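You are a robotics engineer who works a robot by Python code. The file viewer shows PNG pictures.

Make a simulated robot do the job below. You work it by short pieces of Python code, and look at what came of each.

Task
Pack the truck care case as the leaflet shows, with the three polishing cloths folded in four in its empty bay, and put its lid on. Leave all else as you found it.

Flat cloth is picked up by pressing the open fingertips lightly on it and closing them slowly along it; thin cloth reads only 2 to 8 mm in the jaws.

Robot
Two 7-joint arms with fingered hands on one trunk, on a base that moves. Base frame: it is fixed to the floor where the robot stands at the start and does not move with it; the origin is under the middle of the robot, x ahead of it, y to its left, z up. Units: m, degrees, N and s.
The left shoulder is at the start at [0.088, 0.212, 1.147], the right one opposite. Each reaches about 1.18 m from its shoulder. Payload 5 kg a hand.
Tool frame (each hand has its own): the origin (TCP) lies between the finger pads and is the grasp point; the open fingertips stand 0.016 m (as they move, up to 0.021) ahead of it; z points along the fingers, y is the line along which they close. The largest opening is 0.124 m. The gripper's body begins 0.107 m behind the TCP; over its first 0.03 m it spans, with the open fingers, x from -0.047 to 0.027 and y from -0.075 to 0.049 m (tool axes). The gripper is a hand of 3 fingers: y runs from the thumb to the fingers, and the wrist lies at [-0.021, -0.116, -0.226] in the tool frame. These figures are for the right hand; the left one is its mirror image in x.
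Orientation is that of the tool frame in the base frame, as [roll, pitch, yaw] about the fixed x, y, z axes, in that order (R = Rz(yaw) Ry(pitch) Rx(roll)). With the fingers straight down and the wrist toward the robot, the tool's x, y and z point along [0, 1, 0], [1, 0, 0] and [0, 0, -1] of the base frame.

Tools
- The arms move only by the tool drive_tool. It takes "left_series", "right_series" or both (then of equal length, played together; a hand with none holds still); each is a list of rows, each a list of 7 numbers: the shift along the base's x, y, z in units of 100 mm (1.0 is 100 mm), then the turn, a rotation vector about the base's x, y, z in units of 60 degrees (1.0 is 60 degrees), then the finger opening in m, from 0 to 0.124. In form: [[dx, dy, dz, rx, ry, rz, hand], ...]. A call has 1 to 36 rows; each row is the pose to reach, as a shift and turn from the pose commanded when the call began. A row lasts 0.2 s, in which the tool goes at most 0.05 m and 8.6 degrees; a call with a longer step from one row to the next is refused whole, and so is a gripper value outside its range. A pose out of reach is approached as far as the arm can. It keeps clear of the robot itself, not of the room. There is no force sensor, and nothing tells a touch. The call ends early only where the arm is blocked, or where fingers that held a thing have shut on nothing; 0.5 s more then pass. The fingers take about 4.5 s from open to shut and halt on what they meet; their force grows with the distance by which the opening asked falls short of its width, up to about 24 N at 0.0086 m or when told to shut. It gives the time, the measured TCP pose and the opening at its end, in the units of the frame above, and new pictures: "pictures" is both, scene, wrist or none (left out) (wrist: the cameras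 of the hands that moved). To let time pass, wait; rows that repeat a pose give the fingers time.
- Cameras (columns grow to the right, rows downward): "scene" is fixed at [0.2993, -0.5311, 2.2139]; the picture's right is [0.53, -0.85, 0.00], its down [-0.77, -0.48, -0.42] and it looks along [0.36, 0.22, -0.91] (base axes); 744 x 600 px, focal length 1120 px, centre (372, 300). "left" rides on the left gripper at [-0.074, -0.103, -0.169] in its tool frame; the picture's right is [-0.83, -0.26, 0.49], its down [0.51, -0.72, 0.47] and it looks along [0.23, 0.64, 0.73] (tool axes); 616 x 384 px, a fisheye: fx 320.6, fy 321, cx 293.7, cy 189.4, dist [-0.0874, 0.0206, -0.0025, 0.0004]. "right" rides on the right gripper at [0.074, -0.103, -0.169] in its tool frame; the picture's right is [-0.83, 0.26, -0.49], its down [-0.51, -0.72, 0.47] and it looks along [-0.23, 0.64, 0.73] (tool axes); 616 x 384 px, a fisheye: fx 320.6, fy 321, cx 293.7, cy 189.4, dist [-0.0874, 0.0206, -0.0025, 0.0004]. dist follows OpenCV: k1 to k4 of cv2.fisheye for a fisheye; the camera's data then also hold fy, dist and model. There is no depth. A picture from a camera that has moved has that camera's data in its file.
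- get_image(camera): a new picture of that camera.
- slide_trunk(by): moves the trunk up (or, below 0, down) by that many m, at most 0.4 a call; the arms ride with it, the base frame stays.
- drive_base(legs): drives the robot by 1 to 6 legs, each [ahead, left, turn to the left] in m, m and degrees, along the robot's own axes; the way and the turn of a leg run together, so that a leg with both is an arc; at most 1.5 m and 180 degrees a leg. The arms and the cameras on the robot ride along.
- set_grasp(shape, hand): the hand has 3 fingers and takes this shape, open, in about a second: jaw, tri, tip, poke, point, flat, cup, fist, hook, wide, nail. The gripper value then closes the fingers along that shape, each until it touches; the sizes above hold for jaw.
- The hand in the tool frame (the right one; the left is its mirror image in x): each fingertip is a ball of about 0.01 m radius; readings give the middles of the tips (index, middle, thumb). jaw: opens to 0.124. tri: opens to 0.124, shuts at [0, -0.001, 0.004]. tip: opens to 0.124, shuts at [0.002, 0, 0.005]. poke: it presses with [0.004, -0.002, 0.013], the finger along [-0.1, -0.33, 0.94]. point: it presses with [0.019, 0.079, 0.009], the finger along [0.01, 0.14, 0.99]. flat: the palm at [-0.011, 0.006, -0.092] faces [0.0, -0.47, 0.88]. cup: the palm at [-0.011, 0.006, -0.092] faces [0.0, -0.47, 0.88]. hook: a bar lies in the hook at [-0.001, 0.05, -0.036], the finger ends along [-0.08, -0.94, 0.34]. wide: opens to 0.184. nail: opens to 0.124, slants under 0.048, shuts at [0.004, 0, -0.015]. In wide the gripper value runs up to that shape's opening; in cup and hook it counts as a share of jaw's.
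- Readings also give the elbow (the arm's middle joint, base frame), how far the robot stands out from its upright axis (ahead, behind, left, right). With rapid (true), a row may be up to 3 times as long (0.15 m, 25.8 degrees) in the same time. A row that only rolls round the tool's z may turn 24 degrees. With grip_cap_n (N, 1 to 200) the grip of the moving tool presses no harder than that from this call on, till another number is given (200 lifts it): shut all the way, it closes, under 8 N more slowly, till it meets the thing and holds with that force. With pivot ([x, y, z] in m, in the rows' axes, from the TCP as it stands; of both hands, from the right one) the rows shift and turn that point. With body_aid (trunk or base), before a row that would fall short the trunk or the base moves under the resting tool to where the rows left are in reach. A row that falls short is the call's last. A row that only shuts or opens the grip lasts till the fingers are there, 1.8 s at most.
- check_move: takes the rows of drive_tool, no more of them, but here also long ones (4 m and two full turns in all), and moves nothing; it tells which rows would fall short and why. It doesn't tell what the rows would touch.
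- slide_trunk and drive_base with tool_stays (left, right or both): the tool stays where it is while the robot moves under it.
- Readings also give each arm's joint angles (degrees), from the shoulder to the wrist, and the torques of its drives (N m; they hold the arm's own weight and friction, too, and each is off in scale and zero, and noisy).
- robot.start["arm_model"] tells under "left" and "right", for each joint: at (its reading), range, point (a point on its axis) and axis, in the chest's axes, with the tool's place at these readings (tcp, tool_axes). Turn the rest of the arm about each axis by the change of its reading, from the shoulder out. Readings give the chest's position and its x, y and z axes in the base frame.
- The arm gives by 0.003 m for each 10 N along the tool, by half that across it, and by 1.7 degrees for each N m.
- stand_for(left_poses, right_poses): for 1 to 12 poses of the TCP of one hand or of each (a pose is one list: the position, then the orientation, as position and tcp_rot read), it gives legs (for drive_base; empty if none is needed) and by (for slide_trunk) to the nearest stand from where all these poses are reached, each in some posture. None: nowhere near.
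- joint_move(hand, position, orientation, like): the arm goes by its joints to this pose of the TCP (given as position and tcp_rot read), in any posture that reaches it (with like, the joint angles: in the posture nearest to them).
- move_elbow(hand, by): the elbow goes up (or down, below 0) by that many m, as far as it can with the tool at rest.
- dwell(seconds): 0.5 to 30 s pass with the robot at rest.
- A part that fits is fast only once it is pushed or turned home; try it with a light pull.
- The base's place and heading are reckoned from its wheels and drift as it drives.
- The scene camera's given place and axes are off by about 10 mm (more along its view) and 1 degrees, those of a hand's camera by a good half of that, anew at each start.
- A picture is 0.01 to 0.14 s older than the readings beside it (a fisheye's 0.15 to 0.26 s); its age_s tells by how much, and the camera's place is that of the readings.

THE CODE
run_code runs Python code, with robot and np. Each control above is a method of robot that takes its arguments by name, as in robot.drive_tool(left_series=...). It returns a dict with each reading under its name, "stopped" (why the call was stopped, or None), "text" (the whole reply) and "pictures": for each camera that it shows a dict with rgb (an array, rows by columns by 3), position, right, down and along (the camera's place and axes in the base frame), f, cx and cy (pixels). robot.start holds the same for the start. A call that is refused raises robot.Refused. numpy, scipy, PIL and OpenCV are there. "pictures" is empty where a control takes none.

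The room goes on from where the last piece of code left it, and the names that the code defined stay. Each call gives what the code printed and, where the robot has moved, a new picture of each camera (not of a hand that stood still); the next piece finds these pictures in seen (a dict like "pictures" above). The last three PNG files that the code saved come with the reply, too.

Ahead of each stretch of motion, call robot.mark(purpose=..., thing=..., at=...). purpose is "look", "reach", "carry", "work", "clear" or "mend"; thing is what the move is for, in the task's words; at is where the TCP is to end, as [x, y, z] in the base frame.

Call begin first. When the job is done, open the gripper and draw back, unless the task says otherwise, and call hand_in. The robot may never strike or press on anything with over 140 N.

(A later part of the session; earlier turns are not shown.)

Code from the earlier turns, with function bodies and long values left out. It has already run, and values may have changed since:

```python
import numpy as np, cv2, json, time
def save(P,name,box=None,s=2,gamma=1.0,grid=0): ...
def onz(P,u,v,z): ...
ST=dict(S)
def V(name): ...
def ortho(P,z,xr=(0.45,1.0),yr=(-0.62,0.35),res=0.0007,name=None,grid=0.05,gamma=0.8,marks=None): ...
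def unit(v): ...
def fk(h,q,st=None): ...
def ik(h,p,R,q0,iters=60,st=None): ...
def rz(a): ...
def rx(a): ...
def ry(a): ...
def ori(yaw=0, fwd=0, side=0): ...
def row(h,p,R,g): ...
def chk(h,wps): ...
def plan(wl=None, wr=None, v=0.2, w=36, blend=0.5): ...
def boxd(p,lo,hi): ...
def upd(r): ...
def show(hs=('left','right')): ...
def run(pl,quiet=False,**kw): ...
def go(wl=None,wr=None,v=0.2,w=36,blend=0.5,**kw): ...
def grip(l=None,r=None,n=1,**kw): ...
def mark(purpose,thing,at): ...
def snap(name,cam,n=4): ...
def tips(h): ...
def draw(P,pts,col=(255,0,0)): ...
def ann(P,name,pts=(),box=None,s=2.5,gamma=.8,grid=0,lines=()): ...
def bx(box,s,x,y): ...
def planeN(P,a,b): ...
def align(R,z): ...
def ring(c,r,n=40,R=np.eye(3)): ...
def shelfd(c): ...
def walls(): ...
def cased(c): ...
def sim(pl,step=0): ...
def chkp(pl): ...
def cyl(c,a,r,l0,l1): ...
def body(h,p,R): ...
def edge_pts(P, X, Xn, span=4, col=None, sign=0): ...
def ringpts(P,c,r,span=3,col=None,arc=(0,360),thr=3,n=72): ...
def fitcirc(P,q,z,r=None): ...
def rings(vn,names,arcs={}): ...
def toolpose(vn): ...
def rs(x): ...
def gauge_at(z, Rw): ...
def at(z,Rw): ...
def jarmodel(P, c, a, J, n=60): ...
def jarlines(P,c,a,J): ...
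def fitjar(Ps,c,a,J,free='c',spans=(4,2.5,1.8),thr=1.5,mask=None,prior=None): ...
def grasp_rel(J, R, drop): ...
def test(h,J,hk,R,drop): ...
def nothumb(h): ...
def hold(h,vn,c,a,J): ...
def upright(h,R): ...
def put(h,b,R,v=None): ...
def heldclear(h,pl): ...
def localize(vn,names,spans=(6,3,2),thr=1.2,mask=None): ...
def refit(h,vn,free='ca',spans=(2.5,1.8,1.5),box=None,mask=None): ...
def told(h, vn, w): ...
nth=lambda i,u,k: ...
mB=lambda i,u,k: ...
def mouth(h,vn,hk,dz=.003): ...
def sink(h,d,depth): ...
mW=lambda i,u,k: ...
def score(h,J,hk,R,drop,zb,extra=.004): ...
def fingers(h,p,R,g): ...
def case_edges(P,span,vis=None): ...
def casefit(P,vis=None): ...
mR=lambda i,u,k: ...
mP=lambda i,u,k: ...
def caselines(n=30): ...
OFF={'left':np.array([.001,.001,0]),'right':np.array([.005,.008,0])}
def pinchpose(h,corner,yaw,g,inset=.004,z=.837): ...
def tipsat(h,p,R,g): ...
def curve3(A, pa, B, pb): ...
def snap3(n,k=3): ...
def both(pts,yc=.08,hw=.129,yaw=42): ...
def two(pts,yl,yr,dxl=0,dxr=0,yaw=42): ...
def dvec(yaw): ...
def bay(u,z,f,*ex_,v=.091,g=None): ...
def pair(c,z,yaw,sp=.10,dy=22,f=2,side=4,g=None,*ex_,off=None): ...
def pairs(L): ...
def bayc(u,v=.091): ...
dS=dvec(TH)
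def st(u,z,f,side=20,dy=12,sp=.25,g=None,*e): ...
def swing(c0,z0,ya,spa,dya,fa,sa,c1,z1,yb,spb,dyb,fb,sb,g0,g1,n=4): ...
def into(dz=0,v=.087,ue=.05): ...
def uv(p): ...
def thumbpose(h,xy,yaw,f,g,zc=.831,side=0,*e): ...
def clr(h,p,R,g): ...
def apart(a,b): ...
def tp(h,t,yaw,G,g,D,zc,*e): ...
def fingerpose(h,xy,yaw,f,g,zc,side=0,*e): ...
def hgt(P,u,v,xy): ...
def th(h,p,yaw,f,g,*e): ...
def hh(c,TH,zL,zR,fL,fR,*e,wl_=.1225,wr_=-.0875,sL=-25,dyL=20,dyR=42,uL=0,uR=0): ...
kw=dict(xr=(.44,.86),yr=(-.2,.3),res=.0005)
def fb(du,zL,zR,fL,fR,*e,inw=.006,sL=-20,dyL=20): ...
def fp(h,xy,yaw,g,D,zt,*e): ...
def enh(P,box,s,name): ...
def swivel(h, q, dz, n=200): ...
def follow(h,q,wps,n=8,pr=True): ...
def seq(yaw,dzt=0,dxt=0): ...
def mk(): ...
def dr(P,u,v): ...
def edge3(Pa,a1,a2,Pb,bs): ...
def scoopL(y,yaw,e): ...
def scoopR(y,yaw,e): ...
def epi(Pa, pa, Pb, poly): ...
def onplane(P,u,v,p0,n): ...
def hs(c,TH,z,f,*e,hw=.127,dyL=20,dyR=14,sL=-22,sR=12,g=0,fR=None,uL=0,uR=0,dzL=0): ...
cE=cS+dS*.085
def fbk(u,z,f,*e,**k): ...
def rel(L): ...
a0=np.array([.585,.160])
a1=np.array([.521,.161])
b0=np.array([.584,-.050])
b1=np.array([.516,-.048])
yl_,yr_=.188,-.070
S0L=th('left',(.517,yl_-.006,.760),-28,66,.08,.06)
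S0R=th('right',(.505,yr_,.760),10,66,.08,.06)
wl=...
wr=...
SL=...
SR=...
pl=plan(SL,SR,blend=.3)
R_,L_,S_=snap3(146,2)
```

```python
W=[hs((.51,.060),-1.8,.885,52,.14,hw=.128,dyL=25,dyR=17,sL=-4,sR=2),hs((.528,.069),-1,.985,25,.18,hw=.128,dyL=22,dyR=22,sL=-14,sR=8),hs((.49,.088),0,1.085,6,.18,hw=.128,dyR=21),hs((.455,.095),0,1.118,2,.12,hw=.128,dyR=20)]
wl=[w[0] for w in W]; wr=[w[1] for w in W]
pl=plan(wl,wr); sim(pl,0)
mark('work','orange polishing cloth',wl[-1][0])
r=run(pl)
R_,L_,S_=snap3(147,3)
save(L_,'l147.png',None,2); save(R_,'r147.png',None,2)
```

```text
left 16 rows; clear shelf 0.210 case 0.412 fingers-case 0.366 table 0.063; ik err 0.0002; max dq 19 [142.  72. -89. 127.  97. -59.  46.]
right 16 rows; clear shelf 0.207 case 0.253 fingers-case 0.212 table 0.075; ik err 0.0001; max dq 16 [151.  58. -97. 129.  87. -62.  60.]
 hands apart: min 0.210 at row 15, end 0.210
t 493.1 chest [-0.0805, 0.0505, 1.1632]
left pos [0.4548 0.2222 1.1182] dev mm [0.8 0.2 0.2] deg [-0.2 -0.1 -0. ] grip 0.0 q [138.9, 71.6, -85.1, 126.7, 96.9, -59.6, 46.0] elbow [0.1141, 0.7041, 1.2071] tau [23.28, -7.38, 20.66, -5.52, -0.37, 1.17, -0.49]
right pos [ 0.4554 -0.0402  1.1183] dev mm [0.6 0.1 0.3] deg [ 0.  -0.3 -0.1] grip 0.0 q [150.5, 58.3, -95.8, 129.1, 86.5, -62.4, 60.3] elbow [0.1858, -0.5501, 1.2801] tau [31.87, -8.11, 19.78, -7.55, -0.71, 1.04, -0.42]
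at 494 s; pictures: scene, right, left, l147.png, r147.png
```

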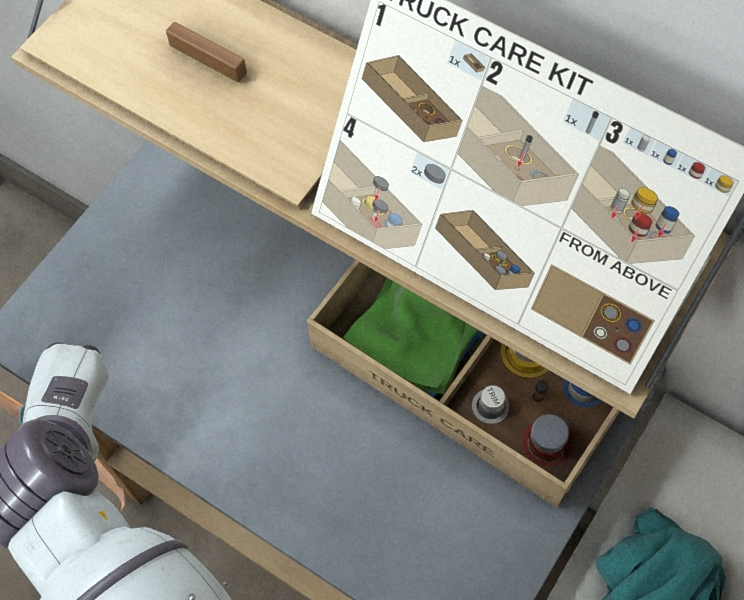

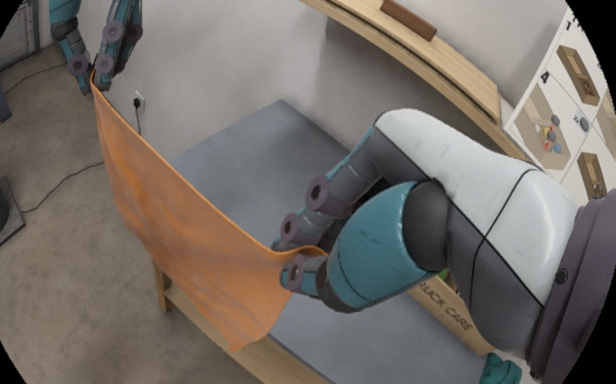

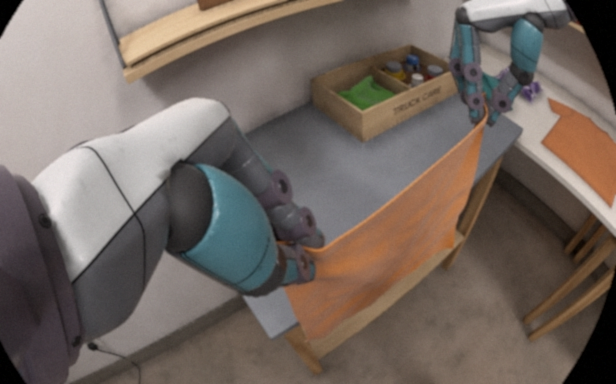

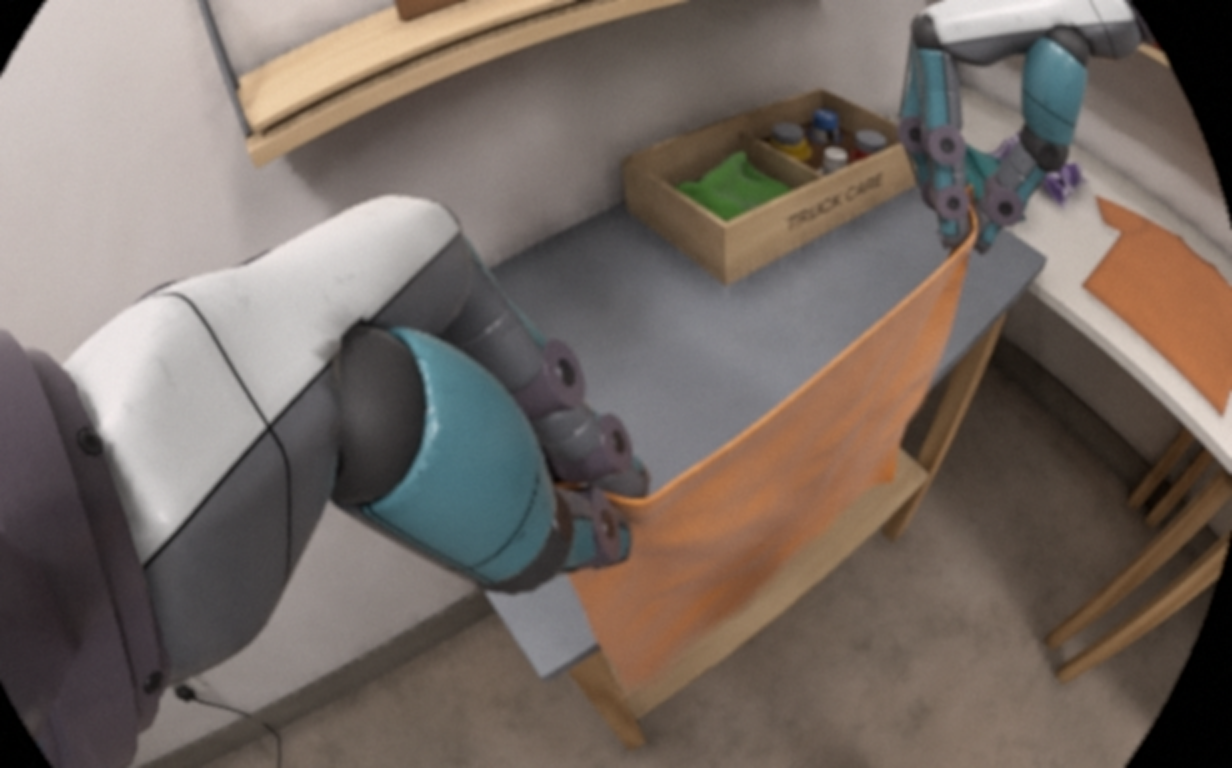

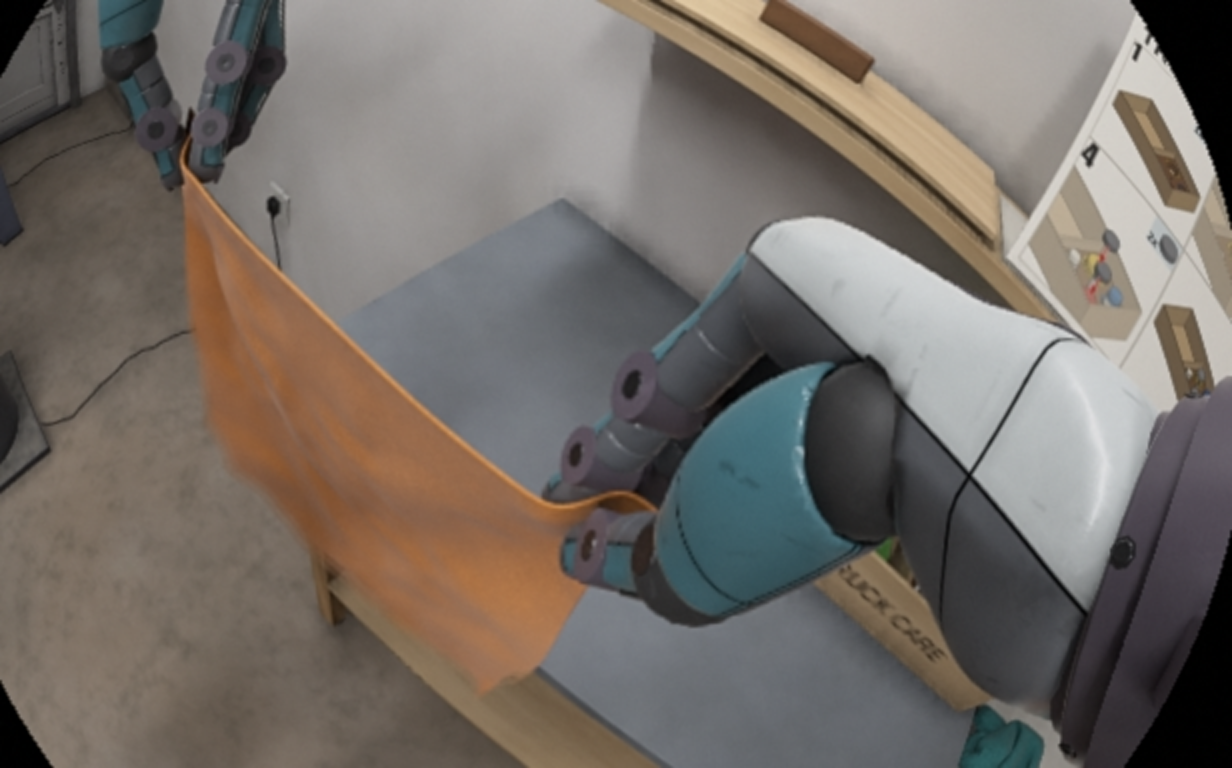

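```python
import time
k_=dict(hw=.128)
W=[hs((.455,.10),-4,1.02,2,.16,dyR=22,**k_),hs((.545,.10),-22,1.0,10,.16,dyR=26,fR=4,**k_),hs((.627,.050),-33,.975,22,.14,dyR=26,fR=12,**k_),hs(cE+dS*.006,-34,.955,31,.10,dyR=24,fR=20,**k_)]
wl=[w[0] for w in W]; wr=[w[1] for w in W]
pl=plan(wl,wr); sim(pl,5)
time.sleep(1.2)
```

```text
left 0 [0.455 0.222 1.112] [138.  72. -85. 127.  97. -59.  46.] elbow [0.11 0.7  1.2 ] wrist [0.376 0.363 1.309] shelf 0.242 case 0.509 fing 0.476
left 5 [0.51  0.223 1.013] [128.  69. -90. 119.  99. -47.  24.] elbow [0.14 0.7  1.17] wrist [0.449 0.381 1.203] shelf 0.204 case 0.435 fing 0.410
left 10 [0.644 0.187 0.987] [117.  54. -83.  94. 123. -46. -18.] elbow [0.24 0.63 1.13] wrist [0.609 0.381 1.148] shelf 0.103 case 0.353 fing 0.317
left 15 [0.739 0.127 0.967] [110.  41. -75.  74. 132. -48. -39.] elbow [0.32 0.55 1.08] wrist [0.708 0.343 1.097] shelf 0.053 case 0.290 fing 0.239
left 20 [0.797 0.086 0.955] [108.  31. -71.  61. 135. -50. -49.] elbow [0.35 0.48 1.05] wrist [0.762 0.311 1.068] shelf 0.045 case 0.255 fing 0.199
left 21 rows; clear shelf 0.043 case 0.255 fingers-case 0.199 table 0.160; ik err 0.0001; max dq 10 [108.  31. -71.  61. 135. -50. -49.]
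right 0 [ 0.454 -0.04   1.112] [150.  58. -96. 129.  86. -62.  61.] elbow [ 0.19 -0.55  1.28] wrist [ 0.361 -0.146  1.324] shelf 0.239 case 0.371 fing 0.341
right 5 [ 0.464 -0.032  1.013] [ 143.   57. -102.  134.   67.  -61.   76.] elbow [ 0.21 -0.54  1.24] wrist [ 0.357 -0.126  1.223] shelf 0.246 case 0.302 fing 0.281
right 10 [ 0.527 -0.046  0.987] [ 139.   53. -104.  131.   52.  -67.   93.] elbow [ 0.24 -0.53  1.23] wrist [ 0.381 -0.109  1.185] shelf 0.206 case 0.244 fing 0.219
right 15 [ 0.598 -0.093  0.967] [ 136.   55. -106.  125.   39.  -65.   97.] elbow [ 0.23 -0.53  1.21] wrist [ 0.421 -0.136  1.144] shelf 0.164 case 0.181 fing 0.139
right 20 [ 0.655 -0.133  0.955] [ 133.   56. -107.  119.   32.  -60.   97.] elbow [ 0.23 -0.54  1.2 ] wrist [ 0.463 -0.168  1.118] shelf 0.136 case 0.138 fing 0.082
right 21 rows; clear shelf 0.136 case 0.138 fingers-case 0.082 table 0.179; ik err 0.0002; max dq 5 [ 133.   56. -107.  119.   32.  -60.   97.]
 hands apart: min 0.206 at row 6, end 0.211
at 494 s; pictures: none, as the robot has not moved
```

```python
time.sleep(1.2)
mark('work','orange polishing cloth',wl[-1][0])
r=run(pl)
R_,L_,S_=snap3(148,3)
ortho(S_,.8215,name='o148.png',**kw)
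save(L_,'l148.png',None,2); save(R_,'r148.png',None,2)
```

```text
t 498.4 chest [-0.0809, 0.0505, 1.1638]
left pos [0.797  0.0867 0.9547] dev mm [-0.1  0.8 -0.3] deg [ 0.1 -0.1 -0.1] grip 0.0 q [107.3, 31.0, -69.8, 60.3, 134.2, -50.6, -48.6] elbow [0.3519, 0.4781, 1.0508] tau [45.3, 3.32, 22.37, 5.07, 0.93, 0.83, -0.36]
right pos [ 0.6551 -0.1322  0.9552] dev mm [0.4 0.4 0.2] deg [ 0.1 -0.  -0.1] grip 0.0 q [133.1, 55.4, -106.9, 119.1, 32.1, -60.4, 96.9] elbow [0.231, -0.536, 1.1959] tau [38.52, -3.36, 23.06, -1.85, -1.41, 0.36, -0.18]
at 499 s; pictures: scene, right, left, o148.png, l148.png, r148.png
```

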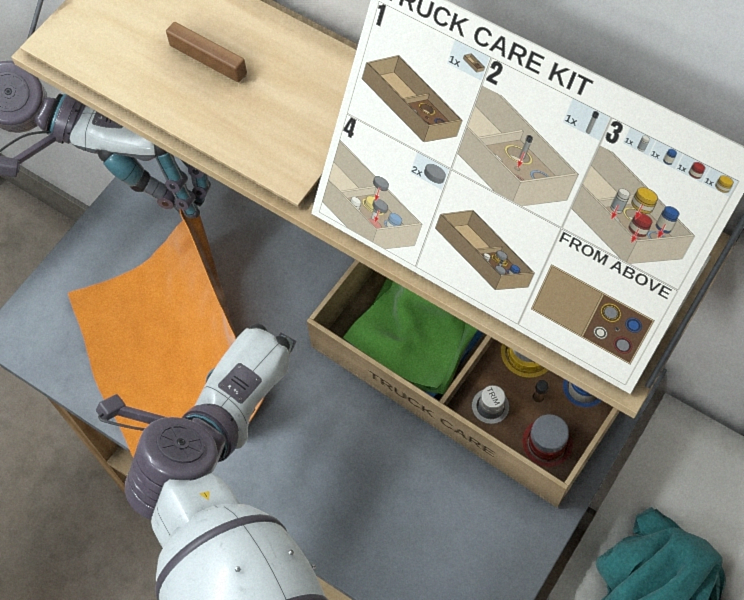

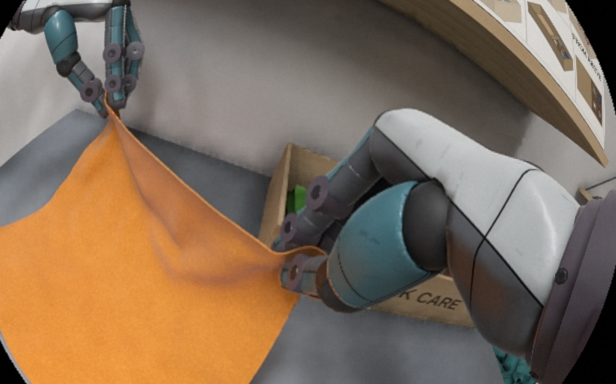

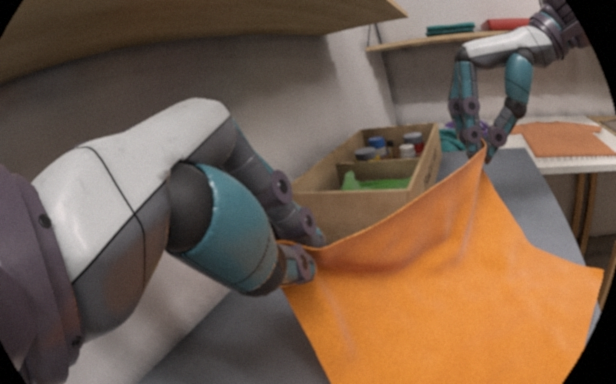

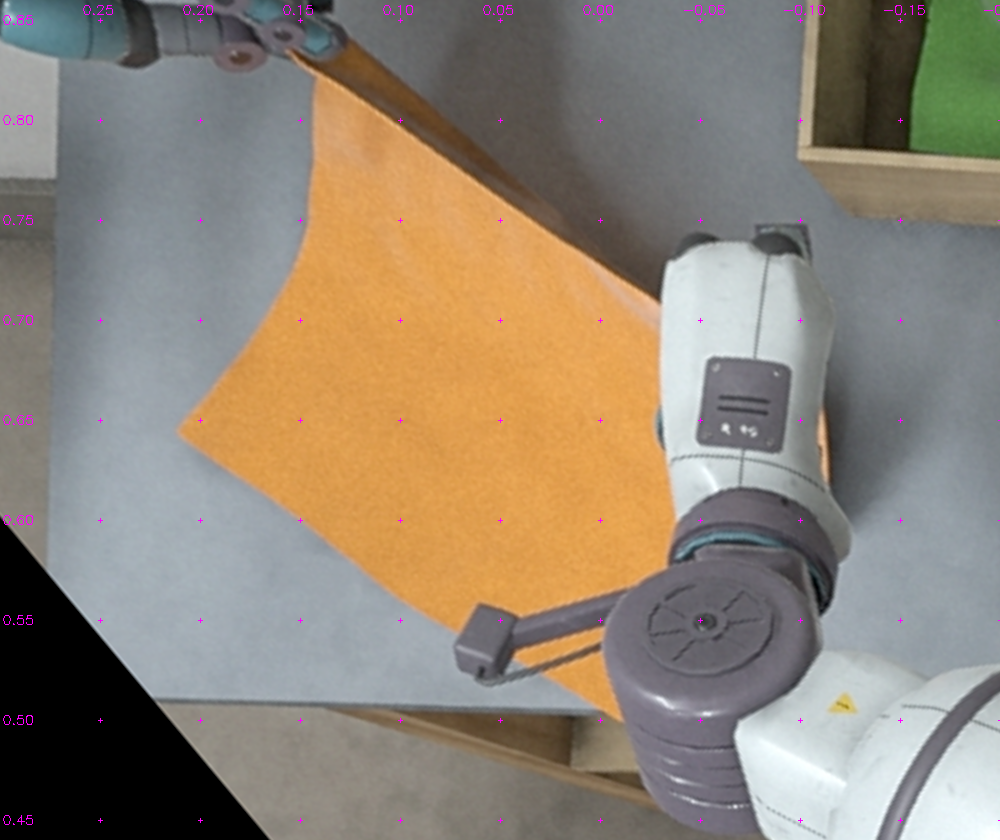

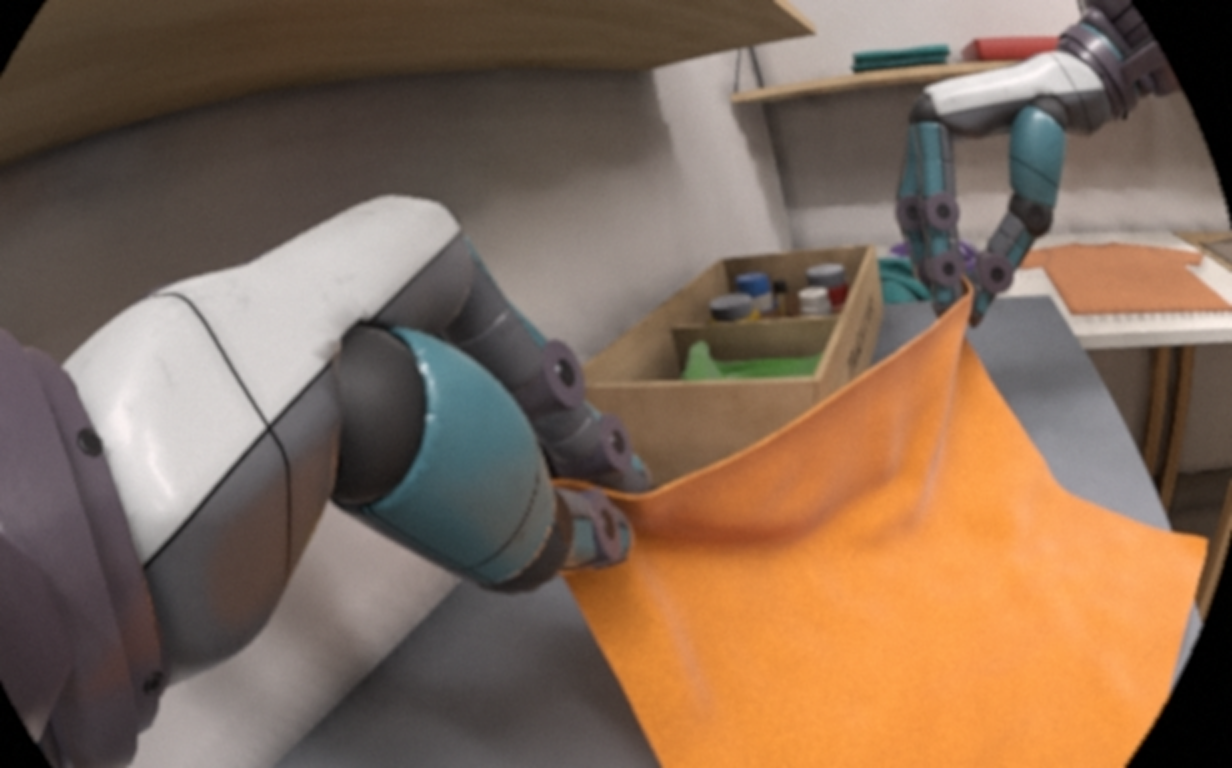

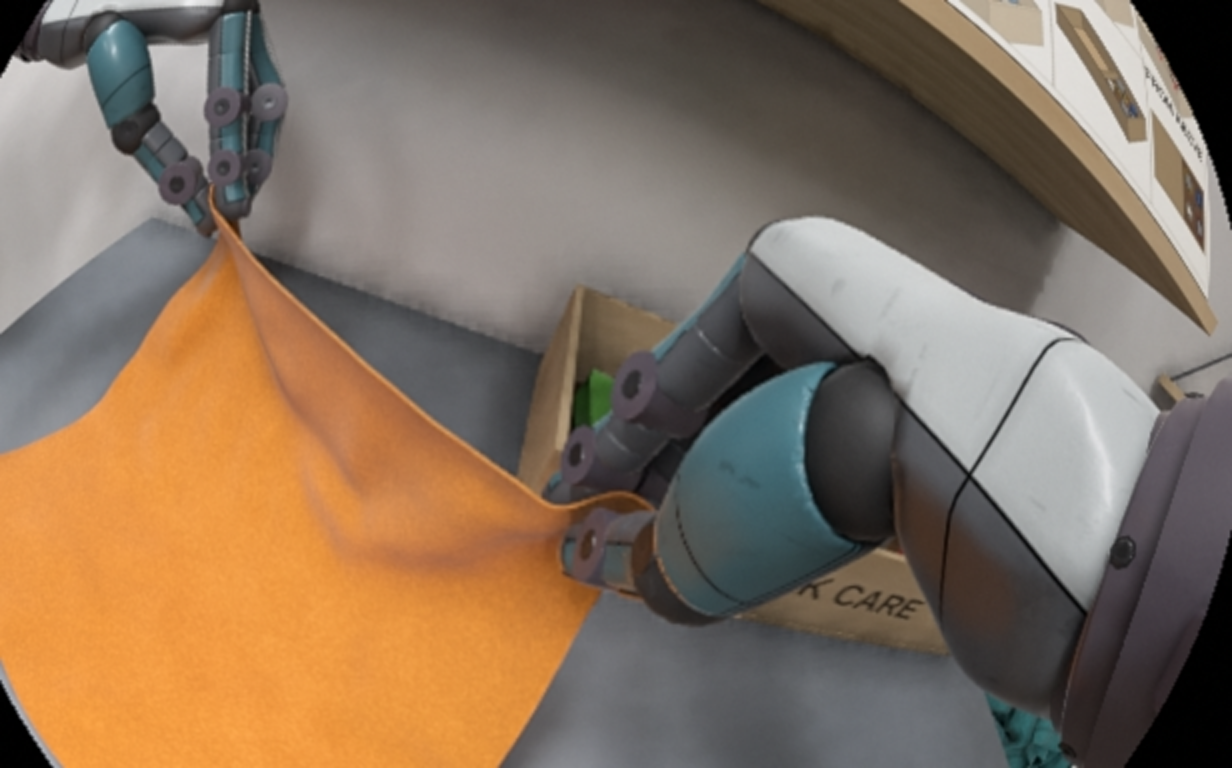

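```python
cLo=onz(S_,68,293.5,.8225); cRo=onz(L_,602.5,269.5,.821); print(cLo,cRo,np.linalg.norm(cLo-cRo))
cLo[2]=cRo[2]=0; mLo=(cLo+cRo)/2
e_=unit(cLo-cRo); dF=np.array([e_[1],-e_[0],0]); THF=np.degrees(np.arctan2(dF[1],dF[0])); print(THF,mLo,(cE+dS*.006-mLo)@dF,(cE+dS*.006-mLo)@e_)
W=[fbk(.135,.945,25,.12,hw=.128),fbk(.088,.915,25,.11,hw=.128),fbk(.058,.885,25,.09,hw=.128),fbk(.045,.856,25,.06,hw=.128)]
wl=[w[0] for w in W]; wr=[w[1] for w in W]
pl=plan(wl,wr); sim(pl,0)
```

```text
[0.6428 0.2095 0.8225] [ 0.4828 -0.0414  0.821 ] 0.29759440273220533
-32.51979906470424 [0.5628 0.084  0.    ] 0.19358962016469056 0.000992135784422734
left 13 rows; clear shelf 0.044 case 0.256 fingers-case 0.200 table 0.071; ik err 0.0002; max dq 7 [102.  52. -79.  91. 125. -32. -37.]
right 13 rows; clear shelf 0.139 case 0.140 fingers-case 0.085 table 0.083; ik err 0.0002; max dq 4 [ 122.   50. -112.  134.    9.  -80.  112.]
 hands apart: min 0.211 at row 0, end 0.211
at 499 s; pictures: none, as the robot has not moved
```

```python
mark('work','orange polishing cloth',wl[-1][0])
r=run(pl)
R_,L_,S_=snap3(149,3)
ortho(S_,.8235,name='o149.png',**kw)
save(L_,'l149.png',None,2); save(R_,'r149.png',None,2)
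```

```text
t 501.9 chest [-0.0805, 0.0502, 1.1625]
left pos [0.6687 0.1674 0.8566] dev mm [0.2 0.6 0.6] deg [-0.2 -0.1 -0.3] grip 0.0 q [101.4, 51.8, -77.8, 90.5, 124.9, -32.9, -37.2] elbow [0.241, 0.6148, 1.0401] tau [35.41, 8.47, 24.11, 2.89, 0.69, 1.07, -0.41]
right pos [ 0.5314 -0.0551  0.8566] dev mm [-0.3  0.3  0.6] deg [ 0.2  0.1 -0. ] grip 0.0 q [121.8, 49.8, -111.6, 134.3, 9.3, -79.8, 112.4] elbow [0.2688, -0.506, 1.1328] tau [36.08, 1.45, 19.23, 1.58, -1.54, -0.14, -0.25]
at 502 s; pictures: scene, right, left, o149.png, l149.png, r149.png
```

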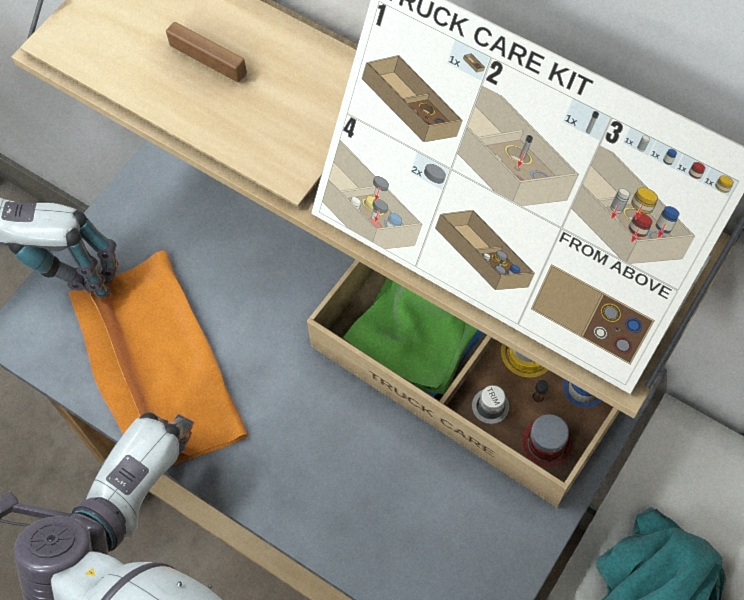

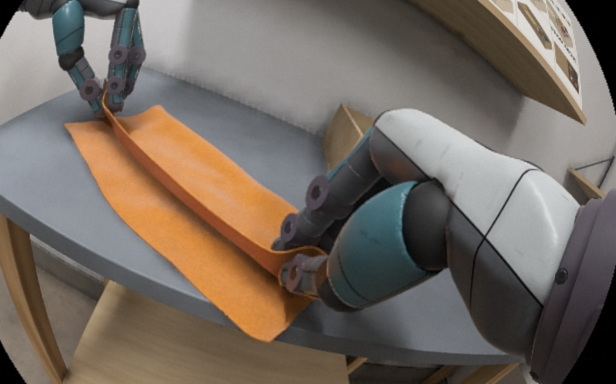

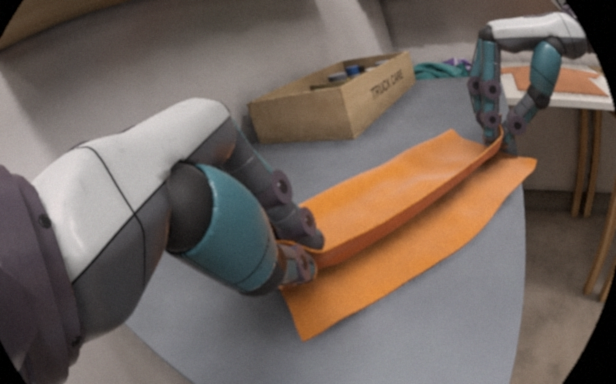

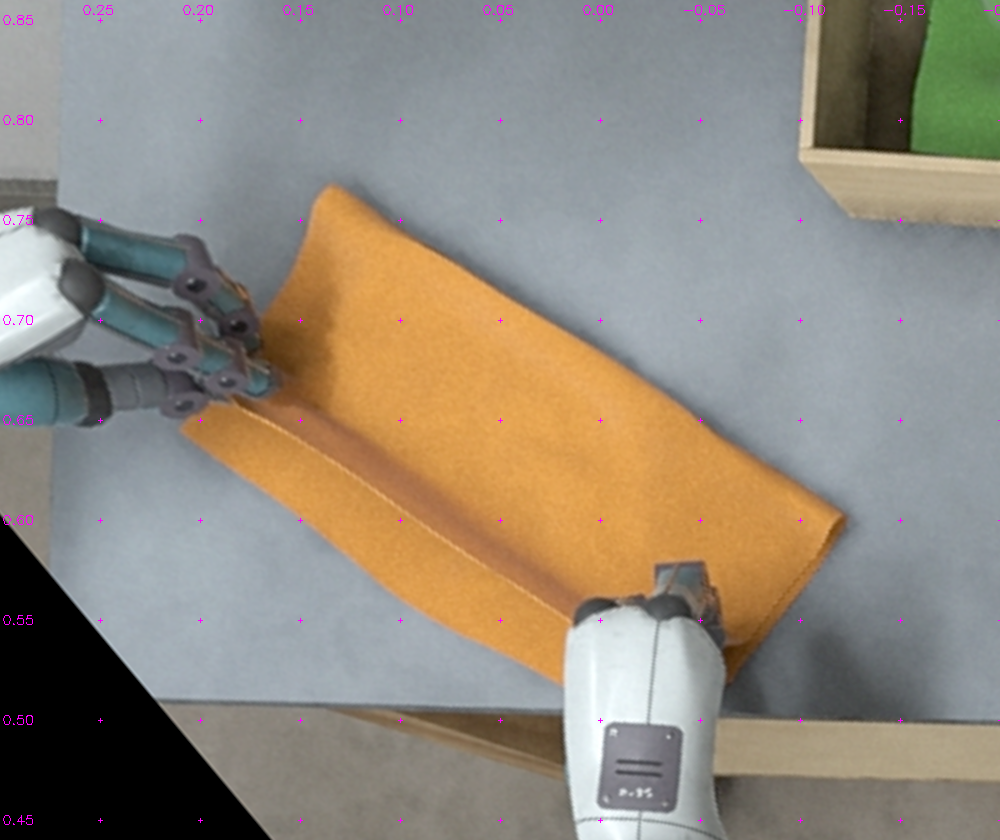

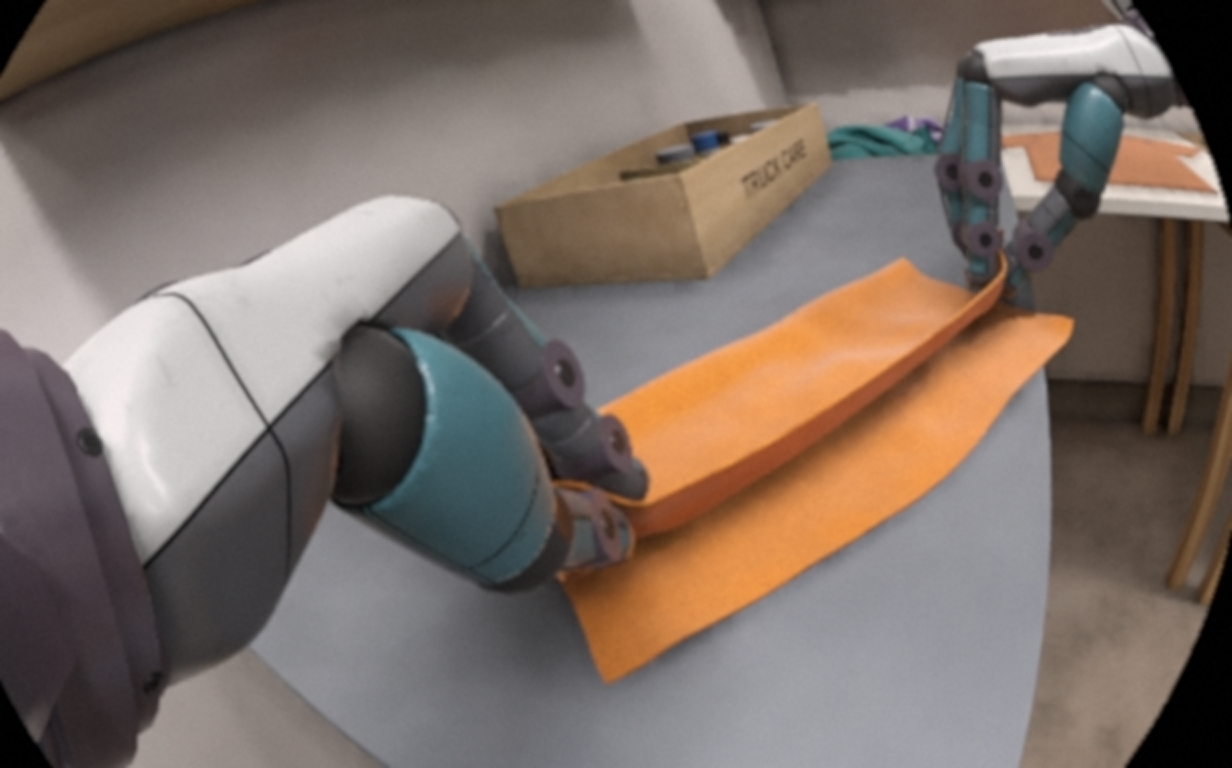

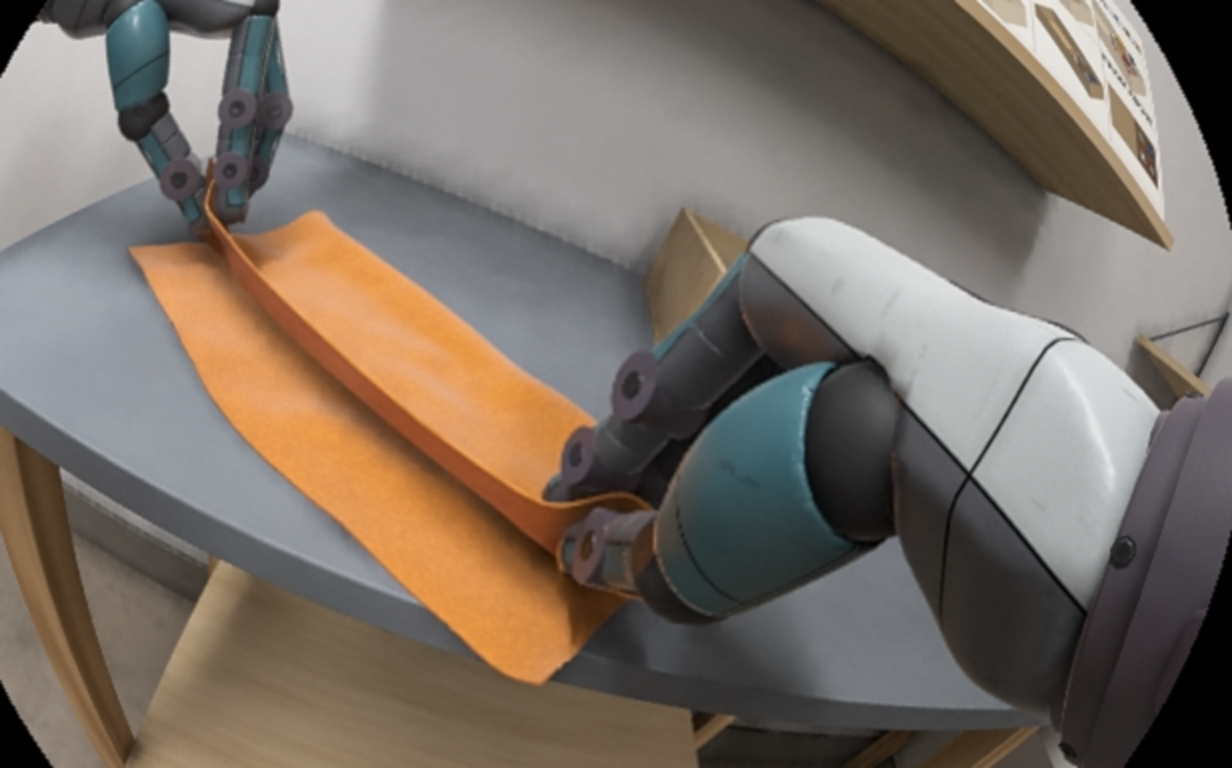

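```python
W=[fbk(.044,.853,25,.05,.7,g=.018,hw=.128),fbk(.019,.852,22,.06,g=.022,hw=.132),fbk(-.005,.853,18,.07,g=.03,hw=.137),fbk(-.015,.895,10,.12,g=.045,hw=.138,sL=-10,sR=6)]
wl=[w[0] for w in W]; wr=[w[1] for w in W]
pl=plan(wl,wr); sim(pl,0)
mark('clear','orange polishing cloth',wl[-1][0])
r=run(pl)
R_,L_,S_=snap3(150,3)
ortho(S_,.8235,name='o150.png',**kw)
save(L_,'l150.png',None,2); save(R_,'r150.png',None,2)
```

```text
left 13 rows; clear shelf 0.170 case 0.303 fingers-case 0.272 table 0.069; ik err 0.0002; max dq 6 [118.  57. -91. 101. 104. -40. -10.]
right 13 rows; clear shelf 0.297 case 0.211 fingers-case 0.188 table 0.081; ik err 0.0001; max dq 7 [ 129.   47. -105.  138.   37.  -85.  108.]
 hands apart: min 0.205 at row 3, end 0.210
t 506.6 chest [-0.0814, 0.0507, 1.1651]
left pos [0.6233 0.2079 0.8958] dev mm [-0.   0.4  0.8] deg [-0.1 -0.3  0.2] grip 0.0448 q [117.2, 57.1, -90.5, 101.0, 103.4, -39.6, -10.2] elbow [0.226, 0.643, 1.126] tau [33.54, 2.48, 23.48, 1.1, 0.43, 1.33, -0.37]
right pos [ 0.4758 -0.032   0.8949] dev mm [ 0.1 -0.4 -0.1] deg [-0.2  0.1 -0.1] grip 0.0421 q [128.0, 46.8, -105.3, 137.4, 36.5, -85.0, 107.3] elbow [0.2871, -0.487, 1.1771] tau [36.22, -1.07, 19.33, -0.49, -1.49, 0.07, -0.24]
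at 507 s; pictures: scene, right, left, o150.png, l150.png, r150.png
```

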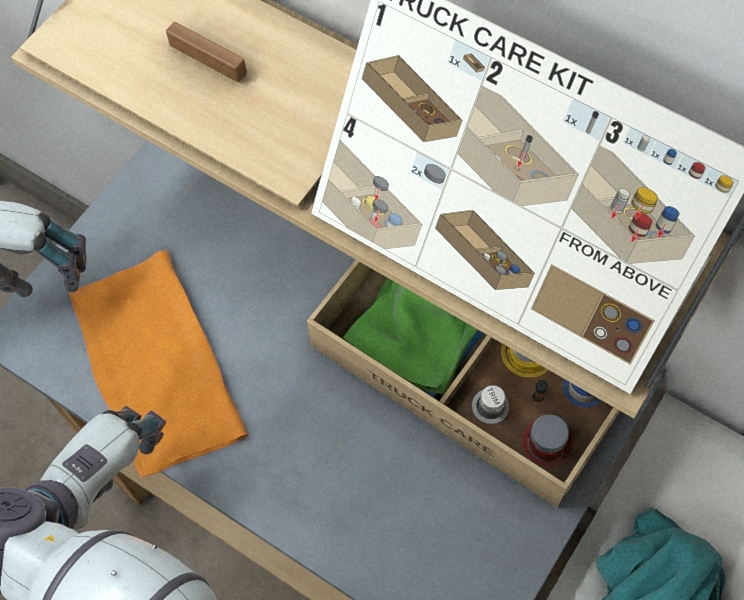

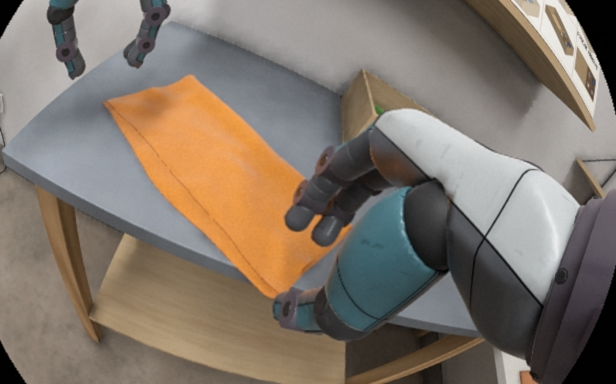

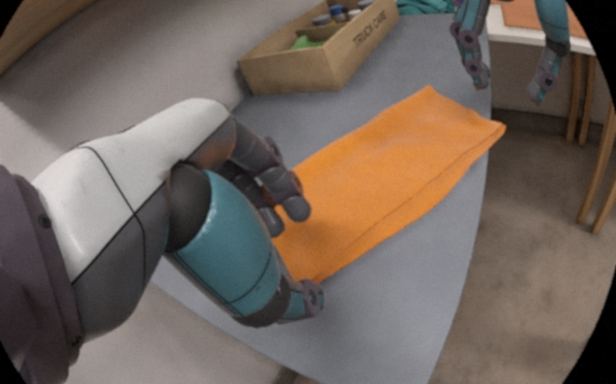

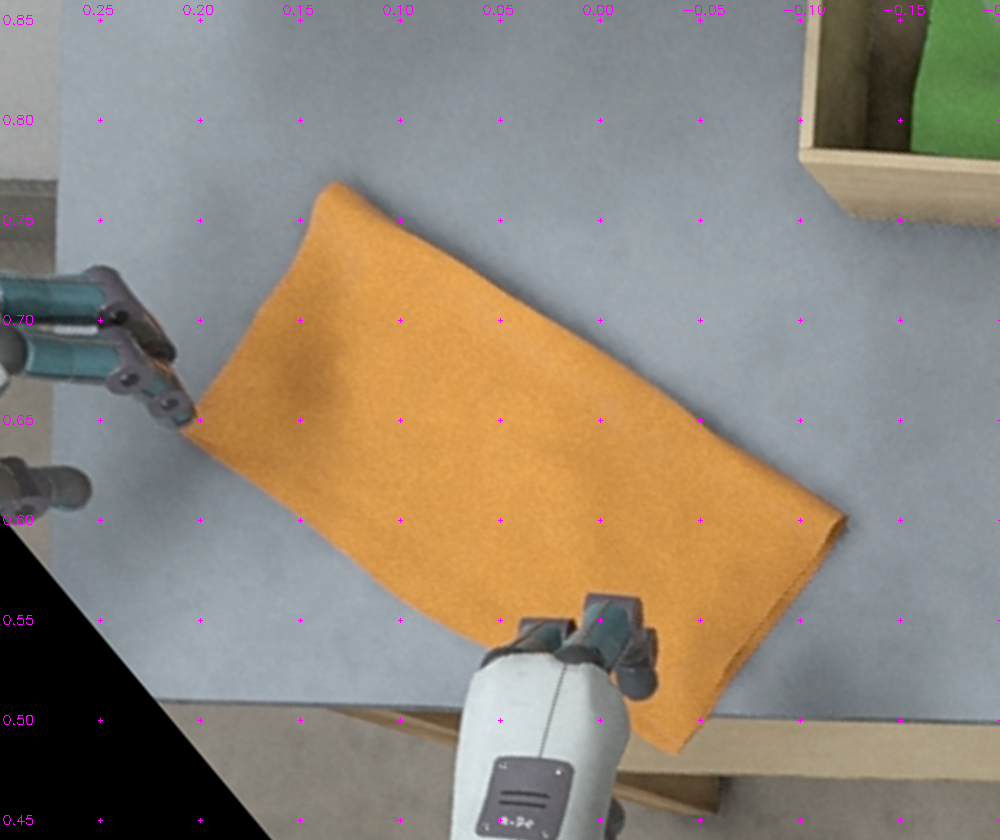

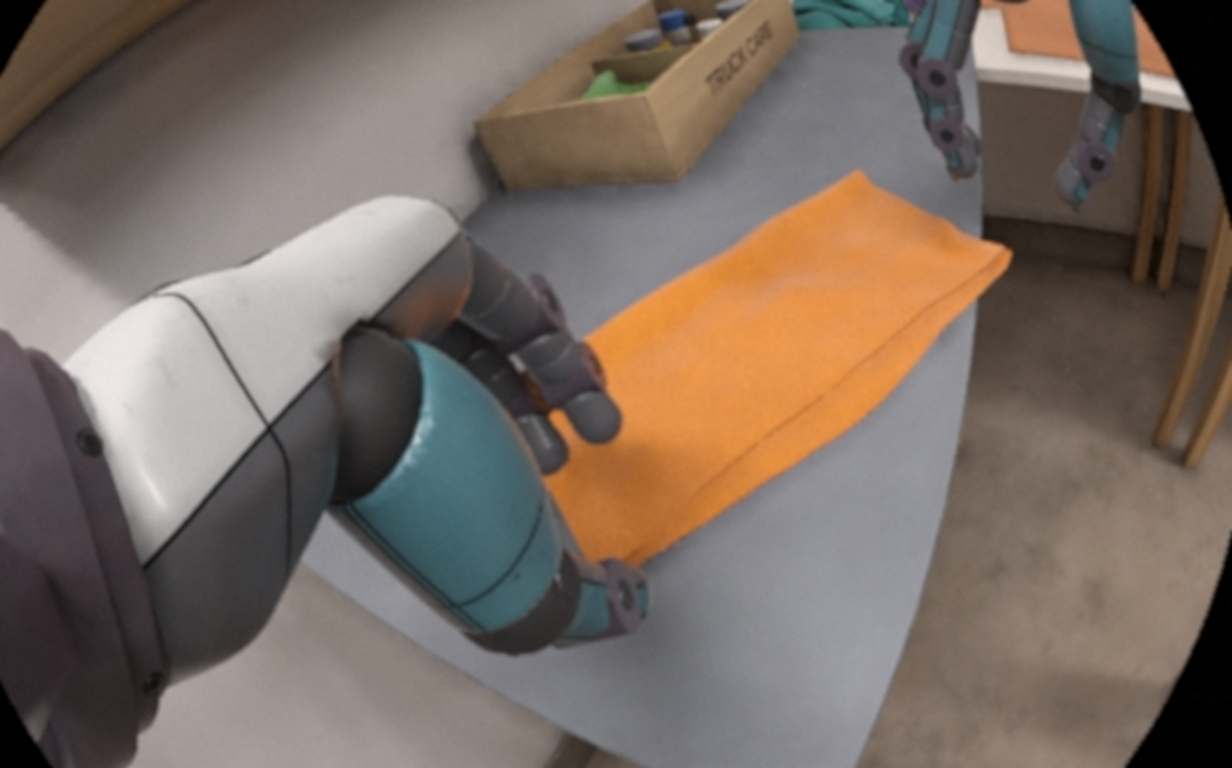

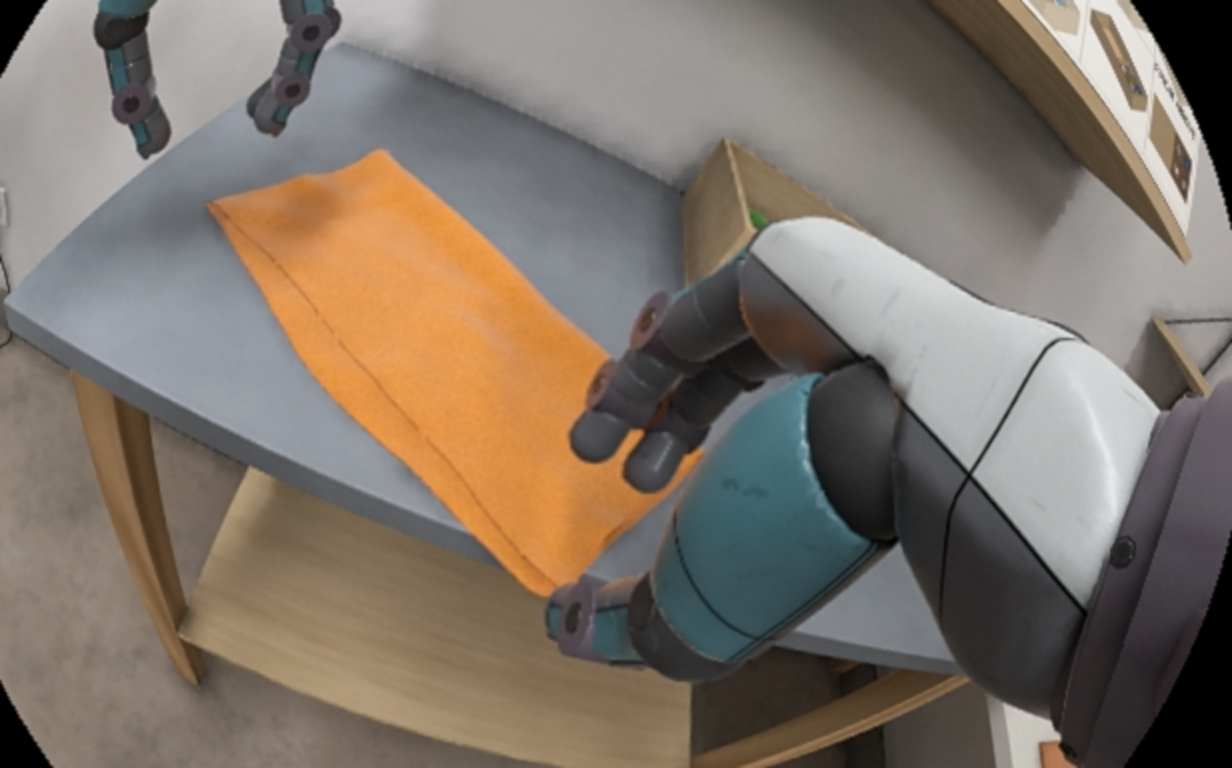

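```python
def de(X): return np.round([(X-mLo)@dF,(X-mLo)@e_],4)
print('upper edge R',[de(onz(R_,u/2,v/2,.8245)) for u,v in [(300,290),(340,345),(380,388),(420,432),(460,478),(520,555)]])
print('upper edge L',[de(onz(L_,u/2,v/2,.8245)) for u,v in [(700,490),(760,440),(820,398),(880,348),(940,297)]])
print('lower edge R',[de(onz(R_,u/2,v/2,.8215)) for u,v in [(300,360),(345,410),(400,460),(440,502)]])
def o2(px,py): return np.array([.86-py*.0005,.3-px*.0005,0])
print('fold S',[de(o2(*p)) for p in [(335,182),(400,224),(500,284),(600,348),(680,402),(720,437),(848,516)]])
print('fold R',[de(onz(R_,u/2,v/2,.828)) for u,v in [(440,197),(500,252),(550,305),(600,350)]])
print('fold L',[de(onz(L_,u/2,v/2,.828)) for u,v in [(600,326),(660,288),(730,245),(790,207)]])
print('ends',[de(o2(*p)) for p in [(185,428),(250,328),(315,205),(848,518),(770,630),(678,752)]])
```

```text
upper edge R [array([0.0118, 0.0529]), array([0.0083, 0.0105]), array([ 0.0091, -0.021 ]), array([ 0.0087, -0.0505]), array([ 0.007 , -0.0791]), array([ 0.0001, -0.1224])]
upper edge L [array([0.0152, 0.0918]), array([0.0173, 0.0542]), array([0.0144, 0.017 ]), array([ 0.014, -0.028]), array([ 0.0126, -0.0811])]
lower edge R [array([-0.0138,  0.0147]), array([-0.0124, -0.0206]), array([-0.0082, -0.0555]), array([-0.008 , -0.0817])]
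fold S [array([0.1478, 0.1517]), array([0.1476, 0.113 ]), array([0.1492, 0.0547]), array([ 0.1491, -0.0046]), array([ 0.1478, -0.0529]), array([ 0.1438, -0.0791]), array([ 0.1449, -0.1543])]
fold R [array([0.1501, 0.0858]), array([0.1485, 0.0234]), array([ 0.1422, -0.0269]), array([ 0.1426, -0.0684])]
fold L [array([0.1585, 0.0684]), array([0.1565, 0.0228]), array([ 0.1532, -0.0338]), array([ 0.1517, -0.0892])]
ends [array([0.0038, 0.1488]), array([0.0634, 0.1483]), array([0.1328, 0.154 ]), array([ 0.1441, -0.1549]), array([ 0.0759, -0.1521]), array([-0.0003, -0.1461])]
at 507 s; pictures: none, as the robot has not moved
```

```python
cO=(mLo+dF*.078+e_*(-.001))[:2]; y0=THF+90
def pr2(c,zL,zR,yaw,sp,fL,fR,side,g,*e,dy=22):
    return (pair(c,zL,yaw,sp,dy,fL,side,g,*e)[0],pair(c,zR,yaw,sp,dy,fR,side,g,*e)[1])
c0=(mLo-.015*dF)[:2]
sw=swing(c0,.895,THF,.276,20,10,8,cO,.865,y0,.094,22,1,5,.045,.064)
W=sw+[pr2(cO,.846,.846,y0,.094,0,1,5,.064,.06),pr2(cO,.8352,.8362,y0,.094,0,1,5,.064,.03)]
wl=[w[0] for w in W]; wr=[w[1] for w in W]
for h,w in zip(('left','right'),W[-1]): print(h,[de(t+OFF[h]) for t in tipsat(h,*w[:3])],np.round(tipsat(h,*w[:3])[:,2],4))
pl=plan(wl,wr); sim(pl,6)
```

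```text
left [array([0.0592, 0.0324]), array([0.0365, 0.0415]), array([ 0.0164, -0.0409])] [0.8203 0.8182 0.8193]
right [array([0.0967, 0.0326]), array([0.1194, 0.0418]), array([ 0.1395, -0.0407])] [0.8221 0.8199 0.8195]
left 0 [0.621 0.206 0.894] [118.  57. -91. 102. 101. -39.  -7.] elbow [0.23 0.64 1.13] wrist [0.562 0.358 1.09 ] shelf 0.174 case 0.335 fing 0.303
left 6 [0.572 0.16  0.881] [120.  54. -95. 121.  48. -59.  71.] elbow [0.25 0.63 1.14] wrist [0.446 0.234 1.09 ] shelf 0.233 case 0.313 fing 0.285
left 12 [0.58  0.081 0.868] [118.  33. -93. 115.  46. -95. 111.] elbow [0.35 0.49 1.12] wrist [0.452 0.062 1.087] shelf 0.239 case 0.247 fing 0.237
left 18 [0.587 0.066 0.835] [115.  29. -93. 110.  46. -99. 117.] elbow [0.37 0.46 1.09] wrist [0.469 0.032 1.058] shelf 0.242 case 0.226 fing 0.226
left 19 rows; clear shelf 0.174 case 0.226 fingers-case 0.226 table 0.069; ik err 0.0001; max dq 17 [115.  29. -93. 110.  46. -99. 117.]
right 0 [ 0.481 -0.032  0.894] [ 128.   47. -105.  137.   36.  -83.  106.] elbow [ 0.28 -0.49  1.18] wrist [ 0.325 -0.058  1.093] shelf 0.296 case 0.252 fing 0.225
right 6 [ 0.6   -0.032  0.881] [ 134.   49. -112.  112.   65.  -37.   49.] elbow [ 0.27 -0.5   1.21] wrist [ 0.505 -0.142  1.09 ] shelf 0.201 case 0.138 fing 0.129
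right 12 [0.661 0.002 0.868] [ 124.   37. -101.   85.  118.  -48.  -34.] elbow [ 0.34 -0.42  1.16] wrist [ 0.661 -0.128  1.086] shelf 0.063 case 0.108 fing 0.108
right 18 [0.667 0.009 0.836] [121.  34. -99.  78. 121. -53. -46.] elbow [ 0.35 -0.4   1.13] wrist [ 0.686 -0.116  1.057] shelf 0.069 case 0.086 fing 0.098
right 19 rows; clear shelf 0.053 case 0.086 fingers-case 0.098 table 0.070; ik err 0.0001; max dq 17 [121.  34. -99.  78. 121. -53. -46.]
 hands apart: min 0.014 at row 15, end 0.014
at 507 s; pictures: none, as the robot has not moved
```

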